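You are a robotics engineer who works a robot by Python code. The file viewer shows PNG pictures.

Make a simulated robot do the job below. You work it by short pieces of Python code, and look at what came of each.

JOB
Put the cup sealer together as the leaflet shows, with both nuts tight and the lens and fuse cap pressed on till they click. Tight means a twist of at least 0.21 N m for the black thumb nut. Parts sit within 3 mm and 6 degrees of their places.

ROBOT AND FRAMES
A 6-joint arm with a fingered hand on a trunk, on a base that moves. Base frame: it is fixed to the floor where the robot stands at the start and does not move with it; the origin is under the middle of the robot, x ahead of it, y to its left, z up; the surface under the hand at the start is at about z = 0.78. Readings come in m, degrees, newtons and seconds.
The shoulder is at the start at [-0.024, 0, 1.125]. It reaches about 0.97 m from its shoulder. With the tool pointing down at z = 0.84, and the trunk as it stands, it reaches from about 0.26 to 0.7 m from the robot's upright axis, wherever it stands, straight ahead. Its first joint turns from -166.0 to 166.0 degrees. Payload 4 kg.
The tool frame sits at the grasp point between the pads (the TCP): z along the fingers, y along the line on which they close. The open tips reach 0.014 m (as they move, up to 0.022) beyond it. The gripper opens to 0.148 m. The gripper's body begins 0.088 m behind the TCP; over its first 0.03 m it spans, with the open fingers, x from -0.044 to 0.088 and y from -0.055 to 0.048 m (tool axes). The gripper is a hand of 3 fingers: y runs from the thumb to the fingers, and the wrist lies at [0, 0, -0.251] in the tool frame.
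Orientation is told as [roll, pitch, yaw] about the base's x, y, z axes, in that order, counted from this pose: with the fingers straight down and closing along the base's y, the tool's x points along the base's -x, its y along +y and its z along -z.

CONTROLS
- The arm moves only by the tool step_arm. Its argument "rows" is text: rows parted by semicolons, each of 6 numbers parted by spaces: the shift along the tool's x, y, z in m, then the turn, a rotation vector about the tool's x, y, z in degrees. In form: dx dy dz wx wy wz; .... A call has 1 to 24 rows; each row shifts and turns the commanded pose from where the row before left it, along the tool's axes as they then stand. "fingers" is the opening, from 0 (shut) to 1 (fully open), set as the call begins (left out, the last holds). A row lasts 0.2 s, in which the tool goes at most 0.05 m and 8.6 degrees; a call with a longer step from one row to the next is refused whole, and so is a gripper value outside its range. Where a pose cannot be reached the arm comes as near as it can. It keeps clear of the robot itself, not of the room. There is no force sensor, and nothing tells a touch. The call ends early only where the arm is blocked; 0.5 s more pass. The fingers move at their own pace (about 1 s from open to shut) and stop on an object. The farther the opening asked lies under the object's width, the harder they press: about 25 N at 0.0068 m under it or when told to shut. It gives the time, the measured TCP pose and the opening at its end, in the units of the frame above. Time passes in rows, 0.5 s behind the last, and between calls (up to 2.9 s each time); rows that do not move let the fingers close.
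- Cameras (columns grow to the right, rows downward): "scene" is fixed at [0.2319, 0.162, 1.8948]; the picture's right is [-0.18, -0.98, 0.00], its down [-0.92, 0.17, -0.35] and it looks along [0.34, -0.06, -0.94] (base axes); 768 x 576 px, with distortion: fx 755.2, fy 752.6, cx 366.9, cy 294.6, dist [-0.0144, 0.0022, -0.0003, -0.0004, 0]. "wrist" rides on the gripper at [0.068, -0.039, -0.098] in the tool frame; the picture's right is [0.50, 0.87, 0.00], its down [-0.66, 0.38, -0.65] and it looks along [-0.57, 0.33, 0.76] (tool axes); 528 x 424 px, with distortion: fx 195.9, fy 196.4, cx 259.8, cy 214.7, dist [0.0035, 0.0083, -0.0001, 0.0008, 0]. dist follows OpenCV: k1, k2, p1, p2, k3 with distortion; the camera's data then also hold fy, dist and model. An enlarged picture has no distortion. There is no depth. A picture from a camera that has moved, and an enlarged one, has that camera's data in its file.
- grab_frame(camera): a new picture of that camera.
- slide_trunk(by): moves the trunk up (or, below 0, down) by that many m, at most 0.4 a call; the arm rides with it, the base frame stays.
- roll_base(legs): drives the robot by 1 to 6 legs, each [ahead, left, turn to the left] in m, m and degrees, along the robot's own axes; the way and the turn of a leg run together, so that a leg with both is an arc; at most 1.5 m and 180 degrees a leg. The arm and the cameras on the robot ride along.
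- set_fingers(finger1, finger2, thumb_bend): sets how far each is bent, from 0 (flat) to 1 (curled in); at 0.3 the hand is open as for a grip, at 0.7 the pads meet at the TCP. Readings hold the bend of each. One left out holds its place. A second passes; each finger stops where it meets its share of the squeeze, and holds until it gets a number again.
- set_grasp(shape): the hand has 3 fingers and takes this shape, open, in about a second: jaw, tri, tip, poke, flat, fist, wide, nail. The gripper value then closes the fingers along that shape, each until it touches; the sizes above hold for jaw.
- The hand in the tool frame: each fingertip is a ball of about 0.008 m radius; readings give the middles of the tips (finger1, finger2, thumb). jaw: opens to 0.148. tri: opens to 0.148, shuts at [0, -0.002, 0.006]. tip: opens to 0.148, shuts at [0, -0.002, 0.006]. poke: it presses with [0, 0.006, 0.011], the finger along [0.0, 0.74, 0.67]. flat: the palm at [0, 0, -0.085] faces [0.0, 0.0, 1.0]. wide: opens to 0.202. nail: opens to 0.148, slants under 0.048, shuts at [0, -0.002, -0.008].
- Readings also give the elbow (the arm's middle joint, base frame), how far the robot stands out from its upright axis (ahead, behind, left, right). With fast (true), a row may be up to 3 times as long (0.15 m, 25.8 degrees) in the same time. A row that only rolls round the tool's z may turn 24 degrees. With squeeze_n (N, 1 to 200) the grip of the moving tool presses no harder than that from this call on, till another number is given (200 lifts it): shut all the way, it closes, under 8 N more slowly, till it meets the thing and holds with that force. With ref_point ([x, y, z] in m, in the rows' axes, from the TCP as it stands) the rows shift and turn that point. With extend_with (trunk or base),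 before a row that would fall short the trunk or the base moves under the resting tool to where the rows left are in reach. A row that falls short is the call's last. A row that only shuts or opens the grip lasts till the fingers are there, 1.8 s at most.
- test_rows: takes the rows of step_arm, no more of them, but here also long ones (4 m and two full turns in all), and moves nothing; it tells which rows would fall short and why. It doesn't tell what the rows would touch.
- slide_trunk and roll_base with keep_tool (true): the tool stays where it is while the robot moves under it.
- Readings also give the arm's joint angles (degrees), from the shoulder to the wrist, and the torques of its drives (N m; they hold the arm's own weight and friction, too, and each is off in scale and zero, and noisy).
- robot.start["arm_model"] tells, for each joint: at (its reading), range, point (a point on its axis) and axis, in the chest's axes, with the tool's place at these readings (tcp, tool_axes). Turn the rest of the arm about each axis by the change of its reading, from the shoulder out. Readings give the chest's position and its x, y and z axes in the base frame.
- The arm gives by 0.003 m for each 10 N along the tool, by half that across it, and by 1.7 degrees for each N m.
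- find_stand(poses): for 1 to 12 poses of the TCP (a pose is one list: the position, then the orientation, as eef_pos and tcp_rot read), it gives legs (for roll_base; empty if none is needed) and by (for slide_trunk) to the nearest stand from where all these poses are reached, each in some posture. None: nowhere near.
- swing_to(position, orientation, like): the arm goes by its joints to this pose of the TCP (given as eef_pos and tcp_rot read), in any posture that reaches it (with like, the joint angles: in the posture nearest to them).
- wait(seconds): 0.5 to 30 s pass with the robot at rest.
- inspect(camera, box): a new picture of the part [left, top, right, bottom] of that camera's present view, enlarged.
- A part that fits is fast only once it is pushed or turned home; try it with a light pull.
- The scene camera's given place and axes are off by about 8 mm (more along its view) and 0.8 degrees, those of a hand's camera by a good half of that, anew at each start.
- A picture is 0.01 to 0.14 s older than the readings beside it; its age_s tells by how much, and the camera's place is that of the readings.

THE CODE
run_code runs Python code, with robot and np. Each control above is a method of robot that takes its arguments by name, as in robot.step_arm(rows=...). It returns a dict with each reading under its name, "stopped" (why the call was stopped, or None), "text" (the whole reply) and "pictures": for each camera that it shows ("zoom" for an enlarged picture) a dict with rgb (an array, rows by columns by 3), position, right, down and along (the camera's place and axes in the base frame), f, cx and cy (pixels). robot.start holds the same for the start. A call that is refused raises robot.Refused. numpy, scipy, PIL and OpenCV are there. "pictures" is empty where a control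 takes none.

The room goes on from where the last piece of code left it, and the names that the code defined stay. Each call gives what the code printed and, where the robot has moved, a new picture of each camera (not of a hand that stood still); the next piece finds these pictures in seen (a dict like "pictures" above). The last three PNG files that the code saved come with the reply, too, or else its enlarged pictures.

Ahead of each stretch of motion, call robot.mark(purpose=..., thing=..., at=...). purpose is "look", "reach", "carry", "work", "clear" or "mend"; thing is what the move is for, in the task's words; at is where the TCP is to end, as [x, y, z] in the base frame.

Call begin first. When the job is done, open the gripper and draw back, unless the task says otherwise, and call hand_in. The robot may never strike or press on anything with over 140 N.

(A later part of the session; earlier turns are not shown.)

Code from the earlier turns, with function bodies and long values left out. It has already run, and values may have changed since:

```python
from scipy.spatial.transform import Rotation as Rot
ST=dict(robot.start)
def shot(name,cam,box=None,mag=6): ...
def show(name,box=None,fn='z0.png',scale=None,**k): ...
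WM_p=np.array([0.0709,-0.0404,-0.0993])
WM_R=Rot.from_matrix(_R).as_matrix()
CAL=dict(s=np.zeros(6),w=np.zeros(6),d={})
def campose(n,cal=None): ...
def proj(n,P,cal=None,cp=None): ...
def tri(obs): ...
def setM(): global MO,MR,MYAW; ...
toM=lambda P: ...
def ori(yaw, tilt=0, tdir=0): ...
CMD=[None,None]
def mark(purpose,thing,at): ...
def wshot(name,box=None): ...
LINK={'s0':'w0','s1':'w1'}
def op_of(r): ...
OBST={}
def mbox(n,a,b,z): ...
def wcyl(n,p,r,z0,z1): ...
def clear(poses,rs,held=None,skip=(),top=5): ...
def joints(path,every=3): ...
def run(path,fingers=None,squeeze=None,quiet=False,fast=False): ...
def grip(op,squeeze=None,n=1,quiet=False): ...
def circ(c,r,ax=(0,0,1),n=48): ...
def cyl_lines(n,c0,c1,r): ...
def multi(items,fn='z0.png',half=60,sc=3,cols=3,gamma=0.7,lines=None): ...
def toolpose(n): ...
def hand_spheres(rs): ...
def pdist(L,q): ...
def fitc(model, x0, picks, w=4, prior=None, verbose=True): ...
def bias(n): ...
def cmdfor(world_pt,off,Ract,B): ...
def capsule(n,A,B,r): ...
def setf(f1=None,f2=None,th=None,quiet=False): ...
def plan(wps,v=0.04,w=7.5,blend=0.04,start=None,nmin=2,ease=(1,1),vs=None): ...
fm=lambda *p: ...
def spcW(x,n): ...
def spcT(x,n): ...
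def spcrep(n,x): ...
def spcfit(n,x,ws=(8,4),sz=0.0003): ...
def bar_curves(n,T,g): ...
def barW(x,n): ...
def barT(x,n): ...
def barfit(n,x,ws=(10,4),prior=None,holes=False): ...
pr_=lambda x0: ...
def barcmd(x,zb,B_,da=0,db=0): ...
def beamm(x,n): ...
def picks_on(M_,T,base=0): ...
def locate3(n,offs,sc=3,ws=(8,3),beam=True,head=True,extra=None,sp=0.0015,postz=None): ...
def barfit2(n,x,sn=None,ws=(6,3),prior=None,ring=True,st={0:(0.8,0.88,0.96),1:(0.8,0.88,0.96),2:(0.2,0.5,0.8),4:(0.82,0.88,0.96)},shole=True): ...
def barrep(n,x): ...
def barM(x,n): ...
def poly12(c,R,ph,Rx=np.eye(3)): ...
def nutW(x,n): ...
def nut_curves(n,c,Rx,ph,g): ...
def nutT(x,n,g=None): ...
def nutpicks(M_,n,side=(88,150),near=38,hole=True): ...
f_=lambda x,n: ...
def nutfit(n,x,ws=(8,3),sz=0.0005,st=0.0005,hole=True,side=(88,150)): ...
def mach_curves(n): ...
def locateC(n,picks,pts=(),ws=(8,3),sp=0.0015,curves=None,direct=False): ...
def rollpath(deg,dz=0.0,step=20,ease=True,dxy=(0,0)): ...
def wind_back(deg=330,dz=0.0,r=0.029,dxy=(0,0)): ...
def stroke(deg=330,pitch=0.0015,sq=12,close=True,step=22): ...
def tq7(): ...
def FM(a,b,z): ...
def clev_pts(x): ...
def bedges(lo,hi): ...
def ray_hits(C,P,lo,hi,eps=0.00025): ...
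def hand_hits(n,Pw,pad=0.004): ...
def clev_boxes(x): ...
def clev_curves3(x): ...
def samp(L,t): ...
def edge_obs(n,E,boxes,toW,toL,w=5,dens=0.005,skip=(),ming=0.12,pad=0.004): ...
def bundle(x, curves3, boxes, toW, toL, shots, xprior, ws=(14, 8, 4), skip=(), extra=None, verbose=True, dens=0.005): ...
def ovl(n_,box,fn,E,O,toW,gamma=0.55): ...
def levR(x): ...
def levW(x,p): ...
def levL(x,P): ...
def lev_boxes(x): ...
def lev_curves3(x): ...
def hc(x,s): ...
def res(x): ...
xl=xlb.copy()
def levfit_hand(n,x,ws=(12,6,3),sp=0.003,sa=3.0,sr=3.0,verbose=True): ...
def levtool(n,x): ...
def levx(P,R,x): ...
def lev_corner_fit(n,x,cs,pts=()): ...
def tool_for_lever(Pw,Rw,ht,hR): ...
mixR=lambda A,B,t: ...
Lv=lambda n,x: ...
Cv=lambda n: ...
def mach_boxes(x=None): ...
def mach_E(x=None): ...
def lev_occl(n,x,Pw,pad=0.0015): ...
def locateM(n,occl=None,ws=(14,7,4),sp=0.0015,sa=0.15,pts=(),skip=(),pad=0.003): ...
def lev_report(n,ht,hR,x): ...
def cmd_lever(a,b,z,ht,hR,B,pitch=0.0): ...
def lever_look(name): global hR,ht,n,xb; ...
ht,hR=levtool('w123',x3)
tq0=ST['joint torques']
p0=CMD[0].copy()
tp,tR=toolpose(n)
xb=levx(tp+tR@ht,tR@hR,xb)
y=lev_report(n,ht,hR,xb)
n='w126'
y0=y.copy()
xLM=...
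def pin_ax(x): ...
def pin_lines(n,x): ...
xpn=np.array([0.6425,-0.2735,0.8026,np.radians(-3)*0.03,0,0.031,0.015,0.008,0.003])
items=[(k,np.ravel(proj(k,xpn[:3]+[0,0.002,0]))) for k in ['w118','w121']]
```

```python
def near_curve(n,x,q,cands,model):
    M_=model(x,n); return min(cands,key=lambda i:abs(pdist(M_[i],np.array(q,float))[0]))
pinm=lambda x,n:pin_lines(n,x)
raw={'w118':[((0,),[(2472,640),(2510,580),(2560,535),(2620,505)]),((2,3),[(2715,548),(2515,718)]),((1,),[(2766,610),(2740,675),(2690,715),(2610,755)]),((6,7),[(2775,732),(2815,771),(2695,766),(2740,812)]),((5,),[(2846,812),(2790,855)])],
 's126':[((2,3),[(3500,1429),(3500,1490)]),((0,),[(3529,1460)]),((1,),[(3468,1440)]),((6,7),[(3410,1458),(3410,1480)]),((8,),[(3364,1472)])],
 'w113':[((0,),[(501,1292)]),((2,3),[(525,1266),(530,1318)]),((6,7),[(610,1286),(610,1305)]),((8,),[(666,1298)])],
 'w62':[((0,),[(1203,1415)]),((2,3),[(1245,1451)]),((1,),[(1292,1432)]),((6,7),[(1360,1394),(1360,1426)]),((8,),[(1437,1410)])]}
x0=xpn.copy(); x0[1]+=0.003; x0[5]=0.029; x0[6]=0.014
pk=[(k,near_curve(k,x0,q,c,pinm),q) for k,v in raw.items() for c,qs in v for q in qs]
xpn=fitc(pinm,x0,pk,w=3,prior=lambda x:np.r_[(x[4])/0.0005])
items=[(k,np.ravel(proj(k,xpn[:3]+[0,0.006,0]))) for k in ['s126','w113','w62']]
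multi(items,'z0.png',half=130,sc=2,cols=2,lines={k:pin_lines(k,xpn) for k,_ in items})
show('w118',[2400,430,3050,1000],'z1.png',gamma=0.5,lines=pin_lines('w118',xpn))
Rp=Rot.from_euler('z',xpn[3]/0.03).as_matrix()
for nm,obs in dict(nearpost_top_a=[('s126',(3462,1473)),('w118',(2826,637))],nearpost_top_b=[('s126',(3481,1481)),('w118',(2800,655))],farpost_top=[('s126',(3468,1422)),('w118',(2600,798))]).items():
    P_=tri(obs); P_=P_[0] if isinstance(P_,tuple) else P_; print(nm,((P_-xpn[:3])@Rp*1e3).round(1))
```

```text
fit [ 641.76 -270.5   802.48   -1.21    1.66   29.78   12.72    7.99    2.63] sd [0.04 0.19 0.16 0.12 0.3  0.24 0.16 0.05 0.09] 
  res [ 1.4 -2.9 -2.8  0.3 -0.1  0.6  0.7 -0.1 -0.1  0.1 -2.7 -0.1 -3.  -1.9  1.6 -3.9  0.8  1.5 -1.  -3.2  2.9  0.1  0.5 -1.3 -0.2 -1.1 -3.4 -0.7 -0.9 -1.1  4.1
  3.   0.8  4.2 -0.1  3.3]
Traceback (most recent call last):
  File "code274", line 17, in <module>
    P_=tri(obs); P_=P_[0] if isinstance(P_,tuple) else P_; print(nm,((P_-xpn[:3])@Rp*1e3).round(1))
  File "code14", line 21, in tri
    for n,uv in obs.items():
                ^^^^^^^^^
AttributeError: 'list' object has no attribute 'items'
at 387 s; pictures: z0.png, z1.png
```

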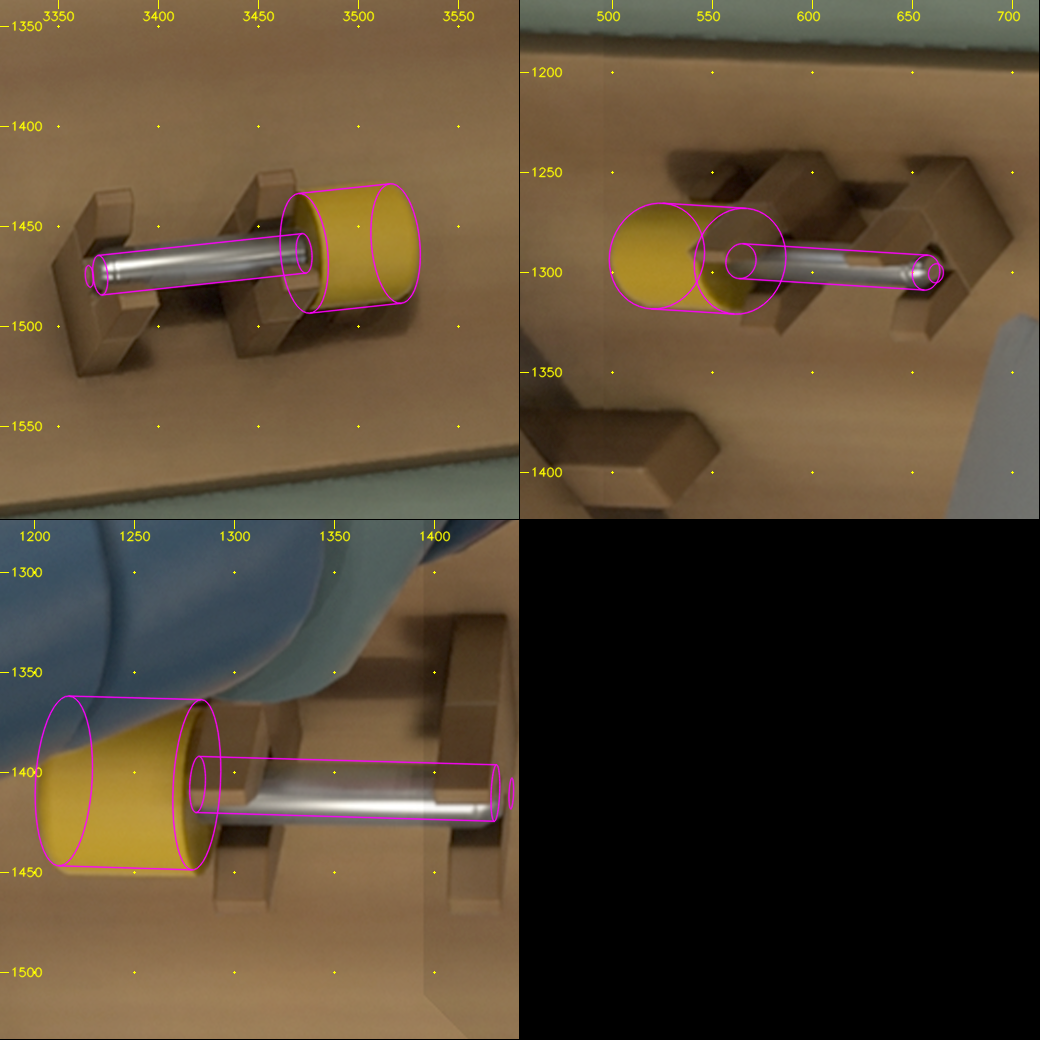

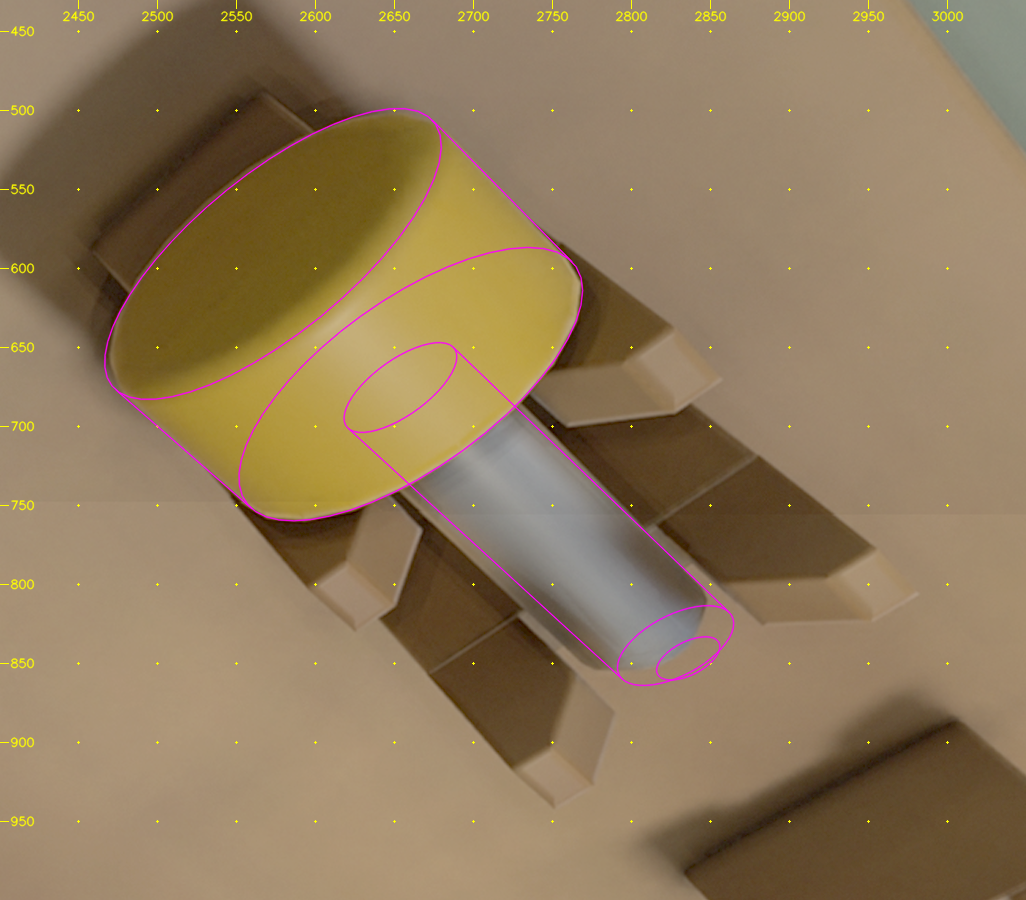

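```python
def pin_lines(n,x):
    a=pin_ax(x); c=x[:3]
    return cyl_lines(n,c-a*(x[6]-0.0004),c-a*0.0004,x[7])+cyl_lines(n,c,c+a*(x[5]-0.0028),x[8])+[proj(n,circ(c+a*x[5],0.0012,a))]
x0=xpn.copy(); x0[4]=0; x0[8]=0.003; x0[5]=0.029; x0[6]=0.0138
xpn=fitc(pinm,x0,pk,w=0,prior=lambda x:np.r_[x[4]/0.00005,(x[8]-0.003)/0.00003])
Rp=Rot.from_euler('z',xpn[3]/0.03).as_matrix(); pyaw=np.degrees(xpn[3]/0.03); print(pyaw)
for nm,obs in dict(a={'s126':(3481,1481),'w118':(2826,637)},b={'s126':(3462,1484),'w118':(2857,670)},c={'s126':(3468,1422),'w118':(2600,798)},d={'s126':(3450,1424),'w118':(2625,828)}).items():
    P_=tri(obs); P_=P_[0] if isinstance(P_,tuple) else P_; print(nm,((P_-xpn[:3])@Rp*1e3).round(1))
OBST.pop('pin',None)
PW=lambda x,y,z: xpn[:3]+Rp@np.array([x,y,z])/1e3
for i,(xx,yy) in enumerate([(-8,3.5),(8,3.5),(-8,26),(8,26)]): wcyl('pcr%d'%i,PW(xx,yy,0),0.0034,0.785,0.8105)
capsule('lblock',levW(xl,[-0.106,-0.017,-0.0165]),levW(xl,[-0.106,0.017,-0.0165]),0.0068)
mbox('levS',(-40,82.5),(-6,7),(187.7,201.8)); capsule('levHd',fm(-50,1,195),fm(-85,1.3,195),0.0112)
LAM=20
PINCH=np.array([0,0.0081,0.006])
Rpin=ori(pyaw,LAM,pyaw-90); pp=PW(0,-9.3,0)-Rpin@PINCH
print('grip pose',pp)
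clear([(pp,Rpin)],[0.025,0.025,0.0105],top=6); clear([(pp,Rpin)],[0.0162,0.0162,0.002],top=6)
myaw=4.70
Rins=ori(myaw,LAM,myaw-90)
for gap in (33,10,0):
    pi_=fm(95.2,-15-gap-9.3,199.9)-Rins@PINCH
    clear([(pi_,Rins)],[0.0162,0.0162,0.002],top=5)
clear([(pi_,Rins)],[0.021,0.021,0.002],top=5)
# sight lines
S,N=hand_spheres([0.0162,0.0162,0.002]); m=np.array([k not in('cam','wrist') for k in N]); S=S[m]; C=WM_p
u=np.array([0,np.cos(np.radians(LAM)),np.sin(np.radians(LAM))])
for s_ in (-4.5,0,9.3,15,20,25,30,38,42):
    Pt=PINCH+u*s_/1e3; D=Pt-C; L=np.linalg.norm(D); t=np.clip((S[:,:3]-C)@D/L,0,L); d=np.linalg.norm(S[:,:3]-C-t[:,None]*D/L,axis=1)-S[:,3]
    q=(Pt-C)@WM_R; print(s_,round(d.min()*1e3,1),np.array(N)[m][d.argmin()],(np.array([1559,1288])+1175*q[:2]/q[2]).round(0))
joints([(pp,Rpin)]); joints([(pi_,Rins)])
```

```text
fit [ 641.84 -270.55  802.44   -1.34    0.03   29.47   13.03    8.06    2.91] sd [0.04 0.14 0.11 0.09 0.05 0.18 0.16 0.05 0.05] 
  res [ 1.6 -0.4 -2.1 -1.3  0.7  1.4  0.3 -2.6  1.8  0.8  0.1 -0.  -8.4 -5.   1.2 -3.7  0.3  0.3 -1.1 -2.5  1.9  2.   0.2 -2.8 -0.6 -2.3 -0.1 -0.4 -0.9 -1.4  1.5
  5.1  4.   5.   0.1  0.7 -2.9]
-2.5563961263507746
a [-8.4  1.9  7.5]
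b [-8.5  7.   7.3]
c [8.3 1.5 7.8]
d [8.6 6.3 7.7]
grip pose [ 0.641  -0.2895  0.8053]
clear: [('table', np.float64(2.7), 'th2', 0), ('pcr1', np.float64(4.8), 'f22', 0), ('pcr0', np.float64(4.8), 'f12', 0), ('pcr3', np.float64(22.4), 'f22', 0), ('pcr2', np.float64(22.4), 'f12', 0), ('lblock', np.float64(35.4), 'f22', 0)]
clear: [('pcr1', np.float64(2.7), 'f22', 0), ('pcr0', np.float64(2.7), 'f12', 0), ('table', np.float64(5.6), 'th2', 0), ('pcr3', np.float64(23.3), 'f22', 0), ('pcr2', np.float64(23.3), 'f12', 0), ('lblock', np.float64(36.1), 'f22', 0)]
clear: [('beam', np.float64(2.0), 'th2', 0), ('legR', np.float64(14.8), 'th2', 0), ('clevis', np.float64(32.3), 'f22', 0), ('levS', np.float64(41.6), 'f12', 0), ('nutRm', np.float64(61.4), 'f12', 0)]
clear: [('beam', np.float64(1.4), 'th2', 0), ('clevis', np.float64(9.3), 'f22', 0), ('legR', np.float64(15.0), 'th2', 0), ('levS', np.float64(18.7), 'f12', 0), ('plunger', np.float64(65.0), 'f11', 0)]
clear: [('clevis', np.float64(-0.6), 'f22', 0), ('beam', np.float64(1.4), 'th2', 0), ('levS', np.float64(8.7), 'f12', 0), ('legR', np.float64(18.2), 'th2', 0), ('plunger', np.float64(61.6), 'f11', 0)]
clear: [('clevis', np.float64(-2.2), 'f22', 0), ('beam', np.float64(1.4), 'th2', 0), ('levS', np.float64(6.7), 'f12', 0), ('legR', np.float64(18.2), 'th2', 0), ('plunger', np.float64(58.0), 'f11', 0)]
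-4.5 -2.0 th2 [1584. 1247.]
0 1.4 th2 [1616. 1253.]
9.3 0.9 f12 [1677. 1264.]
15 0.4 f12 [1712. 1271.]
20 -0.1 f12 [1741. 1277.]
25 -0.6 f12 [1770. 1282.]
30 -0.7 f11 [1797. 1287.]
38 -2.3 f11 [1839. 1295.]
42 -3.2 f11 [1859. 1299.]
1 rows; q end [  33.   69.   44.   22.   72. -130.] min [  33.   69.   44.   22.   72. -130.] max [  33.   69.   44.   22.   72. -130.] maxstep  err 0.0
1 rows; q end [   1.   25.   95.   24.   57. -110.] min [   1.   25.   95.   24.   57. -110.] max [   1.   25.   95.   24.   57. -110.] maxstep  err 0.0
at 387 s; pictures: none, as the robot has not moved
```

```python
LAM=12
Rpin=ori(pyaw,LAM,pyaw-90); pp=PW(0,-8.7,0)-Rpin@PINCH
Rins=ori(myaw,LAM,myaw-90)
u=np.array([0,np.cos(np.radians(LAM)),np.sin(np.radians(LAM))])
for s_ in (9.3,20,30,38,42):
    Pt=PINCH+u*s_/1e3; D=Pt-C; L=np.linalg.norm(D); t=np.clip((S[:,:3]-C)@D/L,0,L); d=np.linalg.norm(S[:,:3]-C-t[:,None]*D/L,axis=1)-S[:,3]
    q=(Pt-C)@WM_R; print(s_,round(d.min()*1e3,1),np.array(N)[m][d.argmin()],(np.array([1559,1288])+1175*q[:2]/q[2]).round(0))
clear([(pp,Rpin)],[0.025,0.025,0.012],top=4); clear([(pp,Rpin)],[0.025]*3,top=4)
prep=pp+[0.0022,0.0022,0.001]+np.array([0,0,0.022])
up1=CMD[0]-CMD[1][:,2]*0.034
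Pa=plan([(up1,CMD[1])],v=0.014,ease=(1,0))
Pb=plan([(up1+[0.005,-0.06,0.018],mixR(CMD[1],Rpin,0.15),0.035),(prep+[-0.012,0.015,0.075],mixR(CMD[1],Rpin,0.9),0.06),(prep,Rpin)],v=0.04,start=Pa[-1])
joints(Pa+Pb); clear(Pa,0.029); clear(Pb,0.027)
mark('clear','lever',up1)
run(Pa,quiet=True)
mark('reach','pin',pp)
run(Pb,fingers=op_of(0.025))
n='w127'; wshot(n); shot('s127','scene',[250,180,660,480]); LINK['s127']=n
show(n,[1200,800,2200,1600],'z0.png',gamma=0.5,lines=pin_lines(n,xpn))
show('s127',[1900,1450,2700,2600],'z1.png',gamma=0.7,lines=Lv('s127',xLM))
```

```text
9.3 1.5 f12 [1680. 1272.]
20 1.2 f12 [1749. 1293.]
30 0.6 f11 [1809. 1311.]
38 -1.1 f11 [1855. 1325.]
42 -1.3 f11 [1877. 1332.]
clear: [('pcr0', np.float64(4.4), 'f12', 0), ('pcr1', np.float64(4.4), 'f22', 0), ('table', np.float64(4.9), 'th2', 0), ('pcr2', np.float64(21.1), 'f12', 0)]
clear: [('table', np.float64(2.2), 'th2', 0), ('pcr0', np.float64(4.4), 'f12', 0), ('pcr1', np.float64(4.4), 'f22', 0), ('pcr2', np.float64(21.1), 'f12', 0)]
19 rows; q end [  30.   62.   54.   16.   64. -125.] min [ -18.    8.   54.  -13.   40. -125.] max [ 30.  62. 113.  16.  64. -64.] maxstep [6. 6. 8. 4. 4. 8.] err 0.0
clear: [('levS', np.float64(5.7), 'f22', 0), ('clevis', np.float64(6.2), 'f22', 0), ('plunger', np.float64(11.3), 'f12', 0), ('beam', np.float64(17.0), 'f22', 0), ('bar', np.float64(28.8), 'f12', 0)]
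clear: [('pcr0', np.float64(11.3), 'f12', 14), ('pcr1', np.float64(13.8), 'f22', 14), ('levS', np.float64(18.1), 'f12', 0), ('pcr2', np.float64(23.2), 'f12', 14), ('table', np.float64(24.8), 'th2', 14)]
t=391.9 p=[ 0.6408 -0.2876  0.8277] rot=[12.0, -0.1, -2.7] gap=0.0333 bend=[0.61, 0.61, 0.61] stop=None
   err mm=[-2.5 -1.4 -1.9] deg=[-0.   -0.1  -0.14]
   q=[30.2, 61.7, 0.0, 54.6, 16.2, 63.8, -125.6] tq=[1.89, -26.41, -0.34, -6.26, 0.09, 0.0, -0.28]
   tips=[[0.0219, 0.0112, 0.0066], [-0.0218, 0.0118, 0.0067], [-0.0004, -0.0251, 0.0063]] chest=[0.0279, -0.0011, 1.1302]
w127 mount as told [ 0.0692 -0.039  -0.0971] [-0.03  0.19 -0.04]
at 392 s; pictures: scene, wrist, z0.png, z1.png
```

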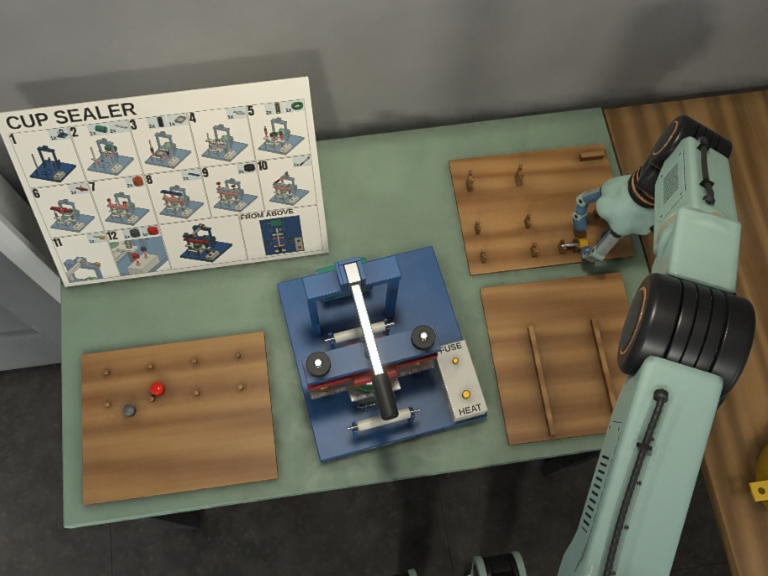

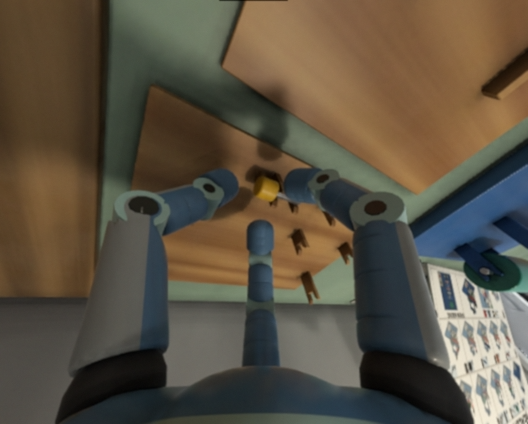

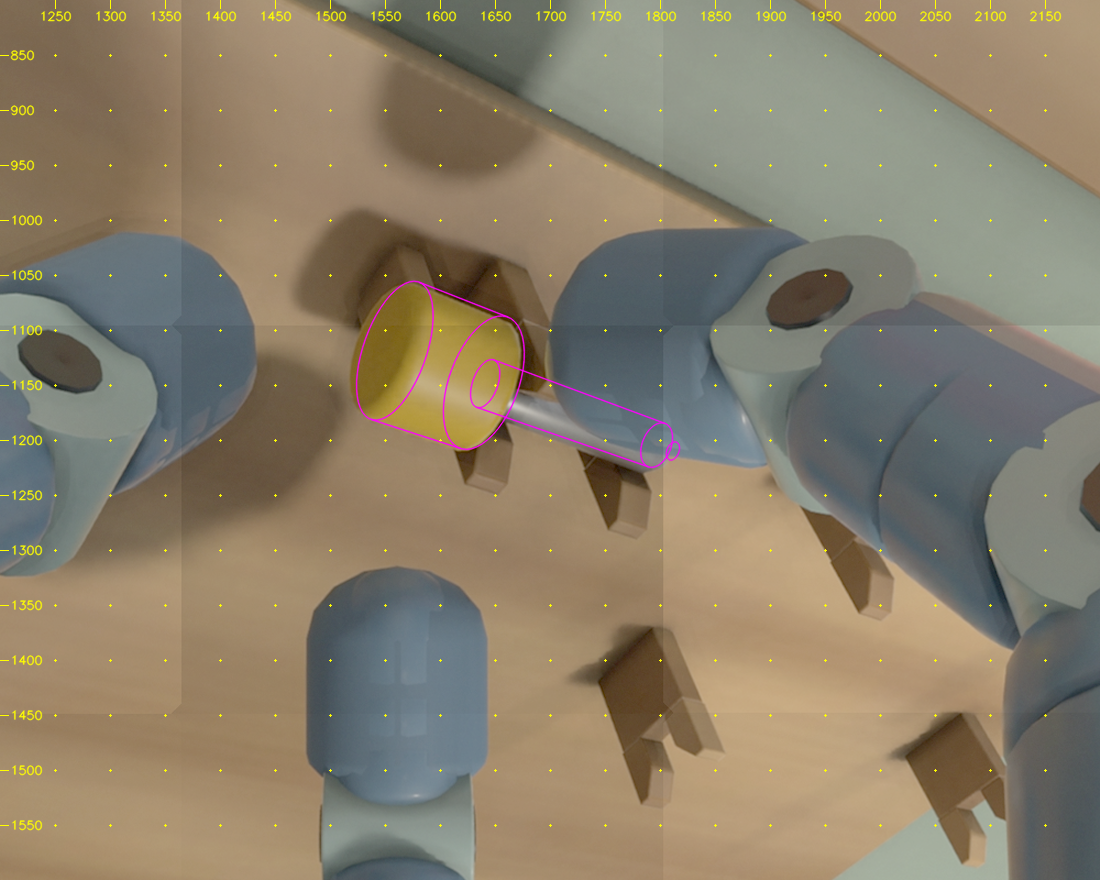

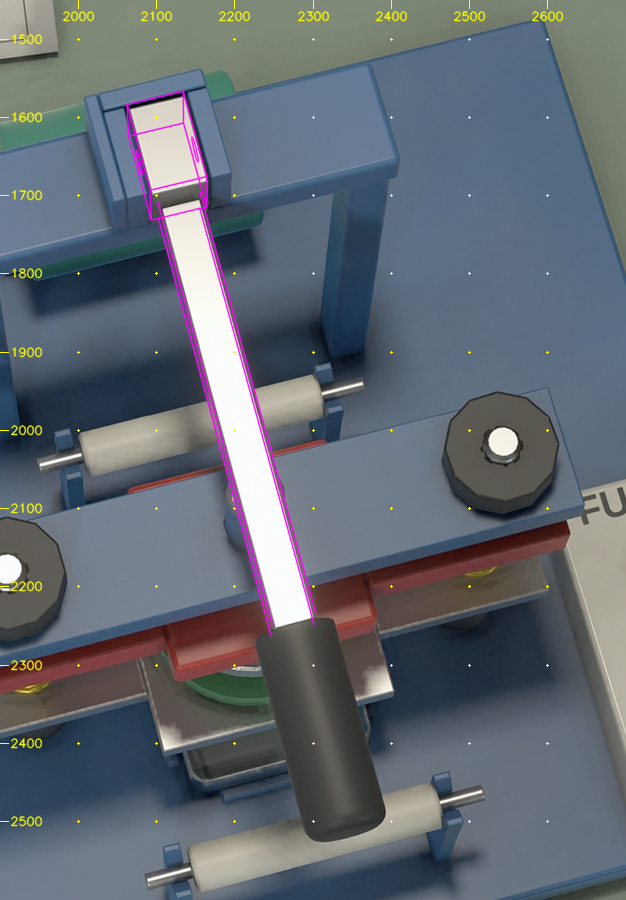

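```python
show('s127',[1990,1520,2230,1760],'z0.png',gamma=0.9)
def pin_autopicks(n,x,shaft=(0.15,0.85),tip=False):
    a=pin_ax(x); c=x[:3]; C=campose(n)[0]; L=pin_lines(n,x); pk=[]
    for i,cen,sg in ((0,c-a*(x[6]-0.0004),-1),(1,c-a*0.0004,1)):
        P=circ(cen,x[7],a)[:-1:2]; nr=(P-cen)/x[7]; front=((C-P)*nr).sum(1)>0; facing=sg*(C-cen)@a>0
        k=(~front) if facing else front
        k&=np.abs(((C-P)/np.linalg.norm(C-P,axis=1)[:,None]*nr).sum(1))>0.3
        k&=~hand_hits(n,P,pad=0.0005)
        pk+=[(n,i,tuple(q)) for q in proj(n,P[k])]
    e=C-c; e-=a*(e@a); e/=np.linalg.norm(e); s=np.cross(a,e)
    for i,sg in((2,1),(3,-1)):
        for t in (0.2,0.4,0.6,0.8):
            P=c-a*x[6]*(1-t)+s*sg*x[7]
            if not hand_hits(n,P[None],pad=0.0005)[0]: pk.append((n,i,tuple(L[i][0]*(1-t)+L[i][1]*t)))
    for i,sg in((6,1),(7,-1)):
        for t in np.linspace(*shaft,7):
            P=c+a*(x[5]-0.0028)*t+s*sg*x[8]
            if not hand_hits(n,P[None],pad=0.0005)[0]: pk.append((n,i,tuple(L[i][0]*(1-t)+L[i][1]*t)))
    return pk
def pinfit(ns,x,ws=(8,4,3),sp=0.002,sa=0.3,sL=0.00005,shaft=(0.3,0.9)):
    x0=x.copy()
    for w in ws:
        pk=[p for n in ns for p in pin_autopicks(n,x,shaft)]
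        x=fitc(pinm,x,pk,w=w,prior=lambda x:np.r_[(x-x0)[:3]/sp,(x-x0)[3:5]/(np.radians(sa)*0.03),(x-x0)[5]/0.00005,(x-x0)[6]/sL,(x-x0)[7:]/0.00002],verbose=w==ws[-1])
    return x
xp0=xpn.copy(); xp0[7]=0.008; xp0[8]=0.003
xp1=pinfit([n],xp0,sp=0.001,sL=0.0005)
show(n,[1480,1000,1880,1320],'z1.png',gamma=0.5,lines=pin_lines(n,xp1))
show('s127',[3300,1300,3700,1620],'z2.png',gamma=0.6,lines=pin_lines('s127',xpn)+[proj('s127',circ(toolpose(n)[0]+toolpose(n)[1]@np.array(t),0.0085,campose('s127')[1][:,2])) for t in ST['fingertips']])
```

```text
fit [ 642.5  -270.62  802.09   -1.91    0.12   29.47   13.56    7.99    3.  ] sd [0.35 0.37 0.53 0.16 0.19 0.05 0.14 0.02 0.02] 
  res [-1.  -0.3  1.   2.4  1.   0.  -0.2 -0.3 -1.3 -0.5 -0.2  0.   0.   1.7  0.2 -0.5 -0.1 -0.6 -0.1 -0.2  0.  -1.5  0.3  0.   0.3  0.2 -0.1 -0.1 -0.2 -0.2  1.
  0.5  0.7  0.7 -0.1 -0.3 -3.6  0.6  0.   1.1 -0.3  0.2]
at 392 s; pictures: z0.png, z1.png, z2.png
```

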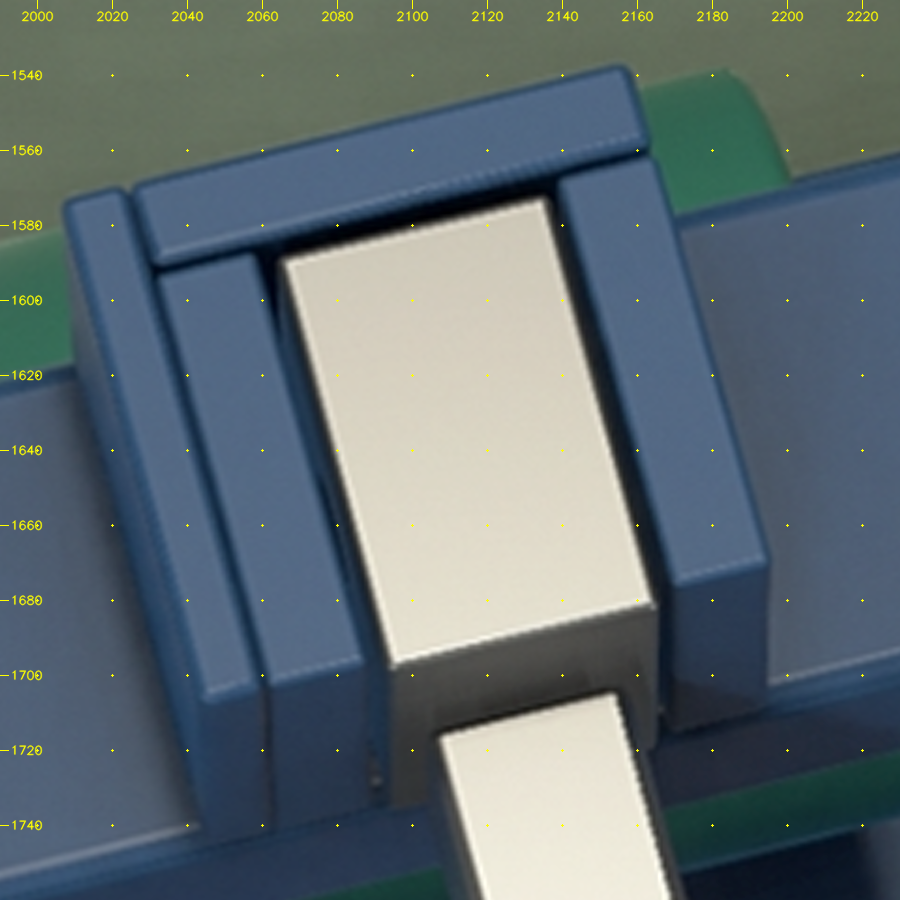

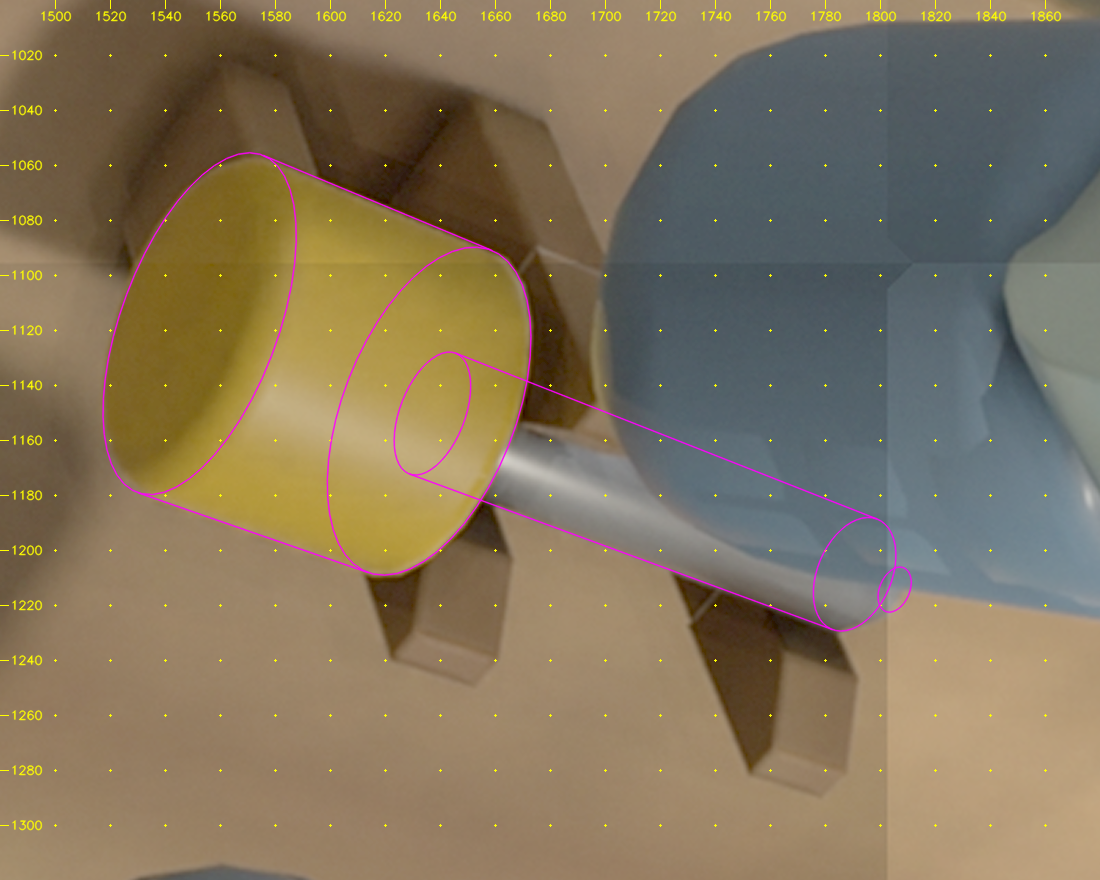

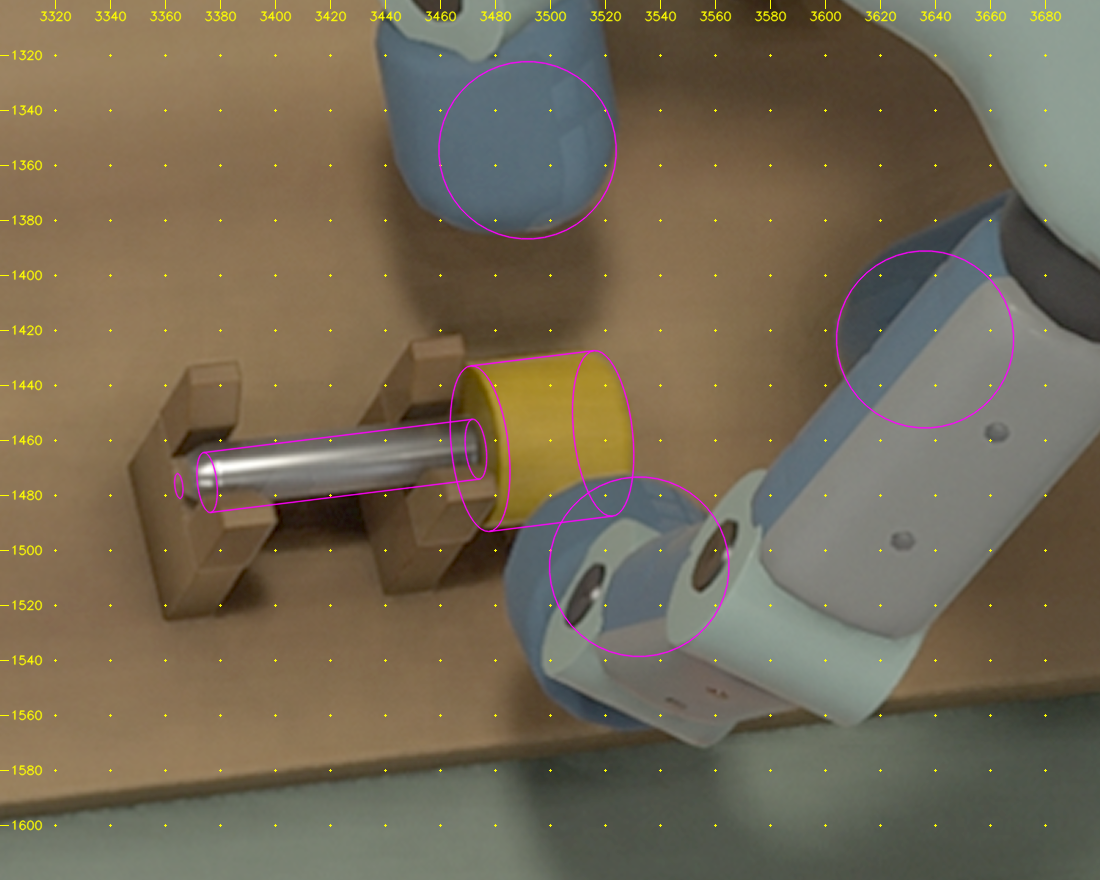

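```python
xp1[3]=np.radians(-3.1)*0.03; xp1[4]=0
Rp=Rot.from_euler('z',-3.1,degrees=True).as_matrix()
B=bias(n); Rpin=ori(-3.1,LAM,-3.1-90)
tgt=xp1[:3]+Rp@np.array([0,-0.0087,0.0005])
pg,Rg=cmdfor(tgt,PINCH,Rpin,B); print((pg-CMD[0])*1e3)
run(plan([(pg+[0,0,0.012],Rg,0.006),(pg,Rg)],v=0.008),fingers=op_of(0.0225),squeeze=8)
n='w128'; wshot(n,[200,130,400,290]); shot('s128','scene',[520,200,640,290]); LINK['s128']=n
xp2=pinfit([n],xp1,sp=0.001,sL=0.0002,shaft=(0.3,0.95))
tp,tR=toolpose(n); print('pinch point on pin in tool',(tR.T@(xp2[:3]-pin_ax(xp2)*0.0087-tp)*1e3).round(2))
show(n,[1400,1050,1950,1500],'z1.png',gamma=0.5,lines=pin_lines(n,xp2))
show('s128',[3300,1300,3700,1620],'z2.png',gamma=0.6)
```

```text
[  0.7337  -0.8604 -20.9265]
t=393.1 p=[ 0.6423 -0.2889  0.8091] rot=[12.0, -0.1, -3.1] gap=0.0268 bend=[0.62, 0.62, 0.63] stop=None
   err mm=[-1.7 -1.8  0.4] deg=[-0.01 -0.2  -0.14]
   q=[30.2, 64.0, 0.0, 53.3, 16.4, 62.7, -125.4] tq=[2.44, -26.85, -0.39, -6.26, 0.06, -0.02, -0.22]
   tips=[[0.0193, 0.0112, 0.0056], [-0.0191, 0.0115, 0.0062], [0.0, -0.0216, 0.0058]] chest=[0.0278, -0.001, 1.1302]
w128 mount as told [ 0.0707 -0.039  -0.0963] [ 0.04 -0.02 -0.1 ]
fit [ 642.9  -270.03  802.49   -2.07    0.08   29.47   13.64    7.99    3.  ] sd [0.36 0.39 0.45 0.15 0.18 0.05 0.14 0.02 0.02] 
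  res [-0.8  0.2  1.1  1.   0.8 -0.5 -1.   0.3  0.3 -1.  -0.1 -0.1  1.4  0.1 -0.8 -0.6  0.3  0.5 -1.5 -1.2 -0.7 -1.2  1.8 -0.3 -0.3 -0.3  0.4  0.7  0.2  0.4  0.3
  2.6  2.3 -0.4 -0.2 -0.4 -0.5  0.4  0.6  0.4 -2.8  0.5  0.   0.4 -0.1 -0. ]
pinch point on pin in tool [0.56 8.57 8.61]
at 393 s; pictures: scene, wrist, z1.png, z2.png
```

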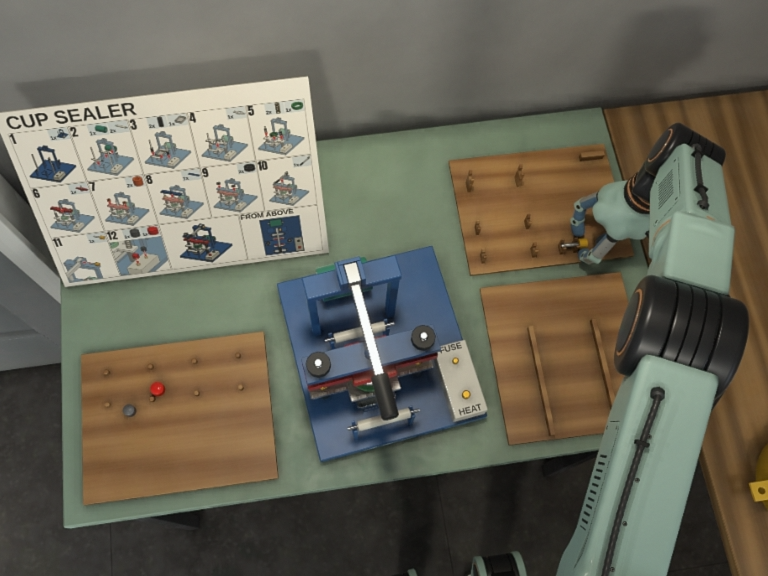

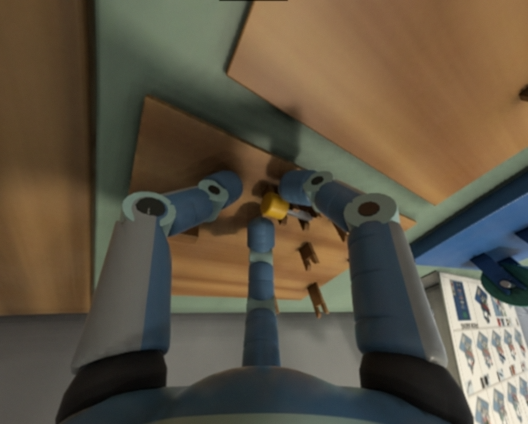

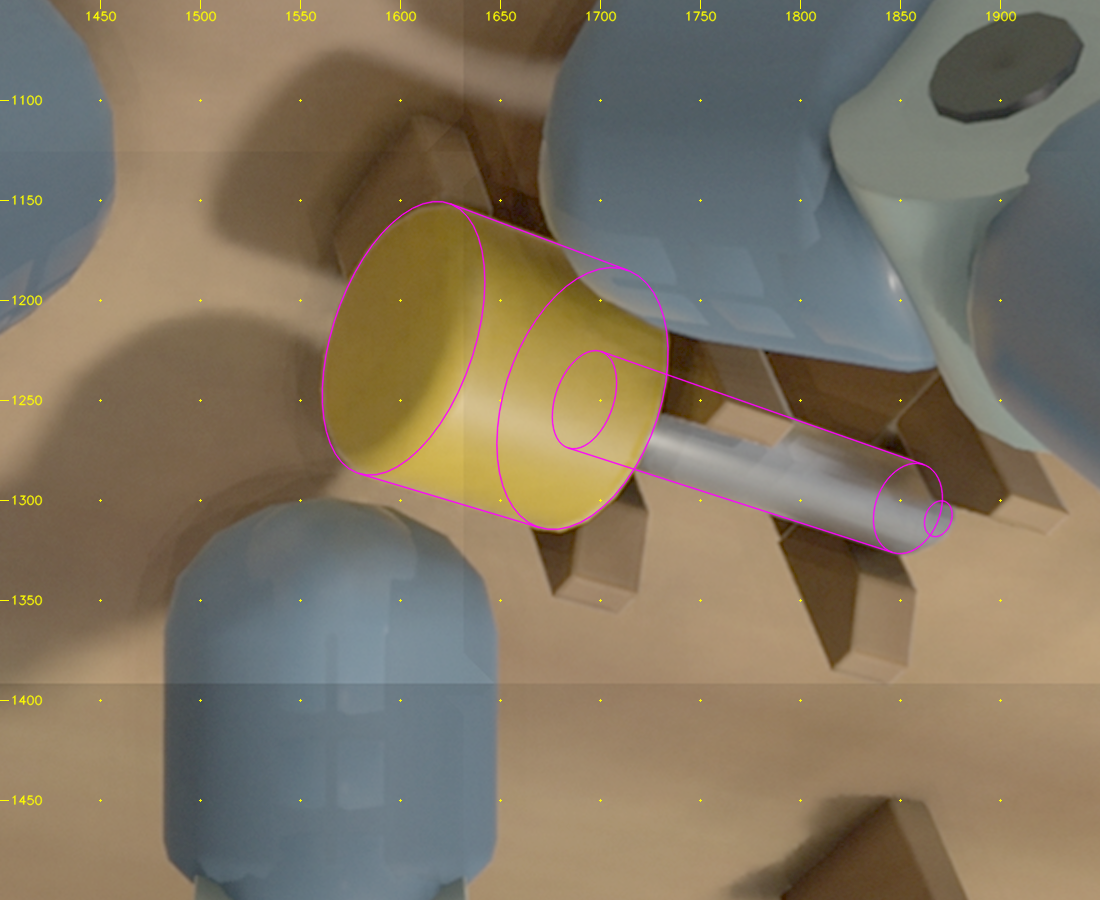

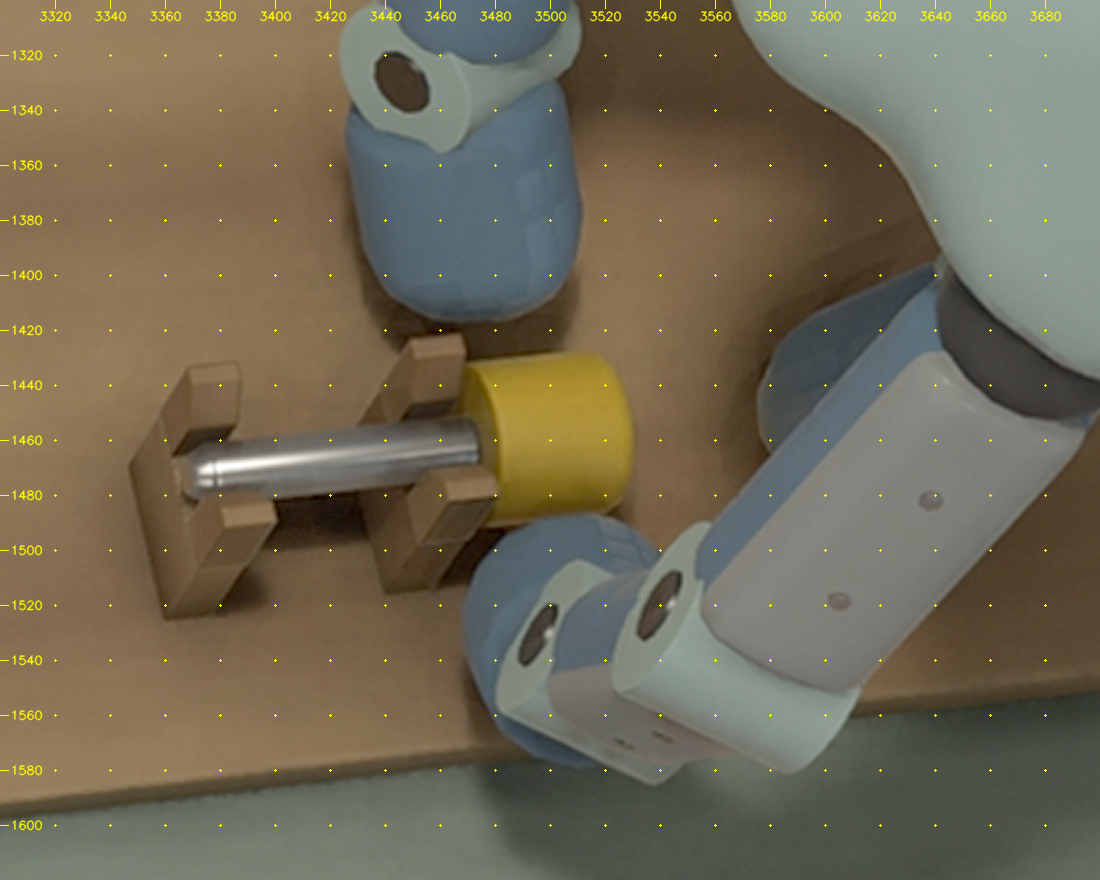

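```python
run([(CMD[0]+[-0.0003,0.0003,-0.0019],CMD[1])],squeeze=8,quiet=True)
setf(0.668,0.668,0.722)
n='w129'; wshot(n,[200,130,400,290]); shot('s129','scene',[520,200,640,290]); LINK['s129']=n
xp3=pinfit([n],xp2,sp=0.0015,sa=1,sL=0.0001,shaft=(0.3,0.95))
tp,tR=toolpose(n); print('pinch point on pin in tool',(tR.T@(xp3[:3]-pin_ax(xp3)*0.0087-tp)*1e3).round(2))
show(n,[1400,1050,1950,1500],'z1.png',gamma=0.5,lines=pin_lines(n,xp3))
show('s129',[3300,1300,3700,1620],'z2.png',gamma=0.6,lines=pin_lines('s129',xpn))
```

```text
t=394.9 p=[ 0.6424 -0.2883  0.8057] rot=[12.0, -0.1, -3.1] gap=0.0056 bend=[0.66, 0.65, 0.69] stop=None
   err mm=[-1.3 -1.5 -1.1] deg=[-0.01 -0.2  -0.14]
   q=[30.2, 64.2, 0.0, 53.2, 16.4, 62.5, -125.4] tq=[2.33, -25.47, -0.46, -5.96, -0.01, -0.2, -0.23]
   tips=[[0.0133, 0.0085, 0.0059], [-0.0144, 0.0065, 0.0053], [-0.0007, -0.0076, 0.005]] chest=[0.0276, -0.0009, 1.1302]
w129 mount as told [ 0.0715 -0.0378 -0.0972] [ 0.01 -0.02  0.09]
fit [ 643.55 -270.76  801.61   -1.95   -1.13   29.47   13.63    7.99    3.  ] sd [0.5  0.41 0.58 0.42 0.54 0.05 0.1  0.02 0.02] 
  res [-0.2  1.   1.1  0.6 -0.6 -0.7  0.1 -5.7  0.6  1.1  0.5  0.5  0.5  0.  -0.5 -0.5 -0.4 -0.9  0.7  0.4  0.2  0.4 -0.5 -0.6  0.2 -2.3 -0.  -0.1  0.  -0.1]
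pinch point on pin in tool [-0.1   7.91  5.52]
at 395 s; pictures: scene, wrist, z1.png, z2.png
```

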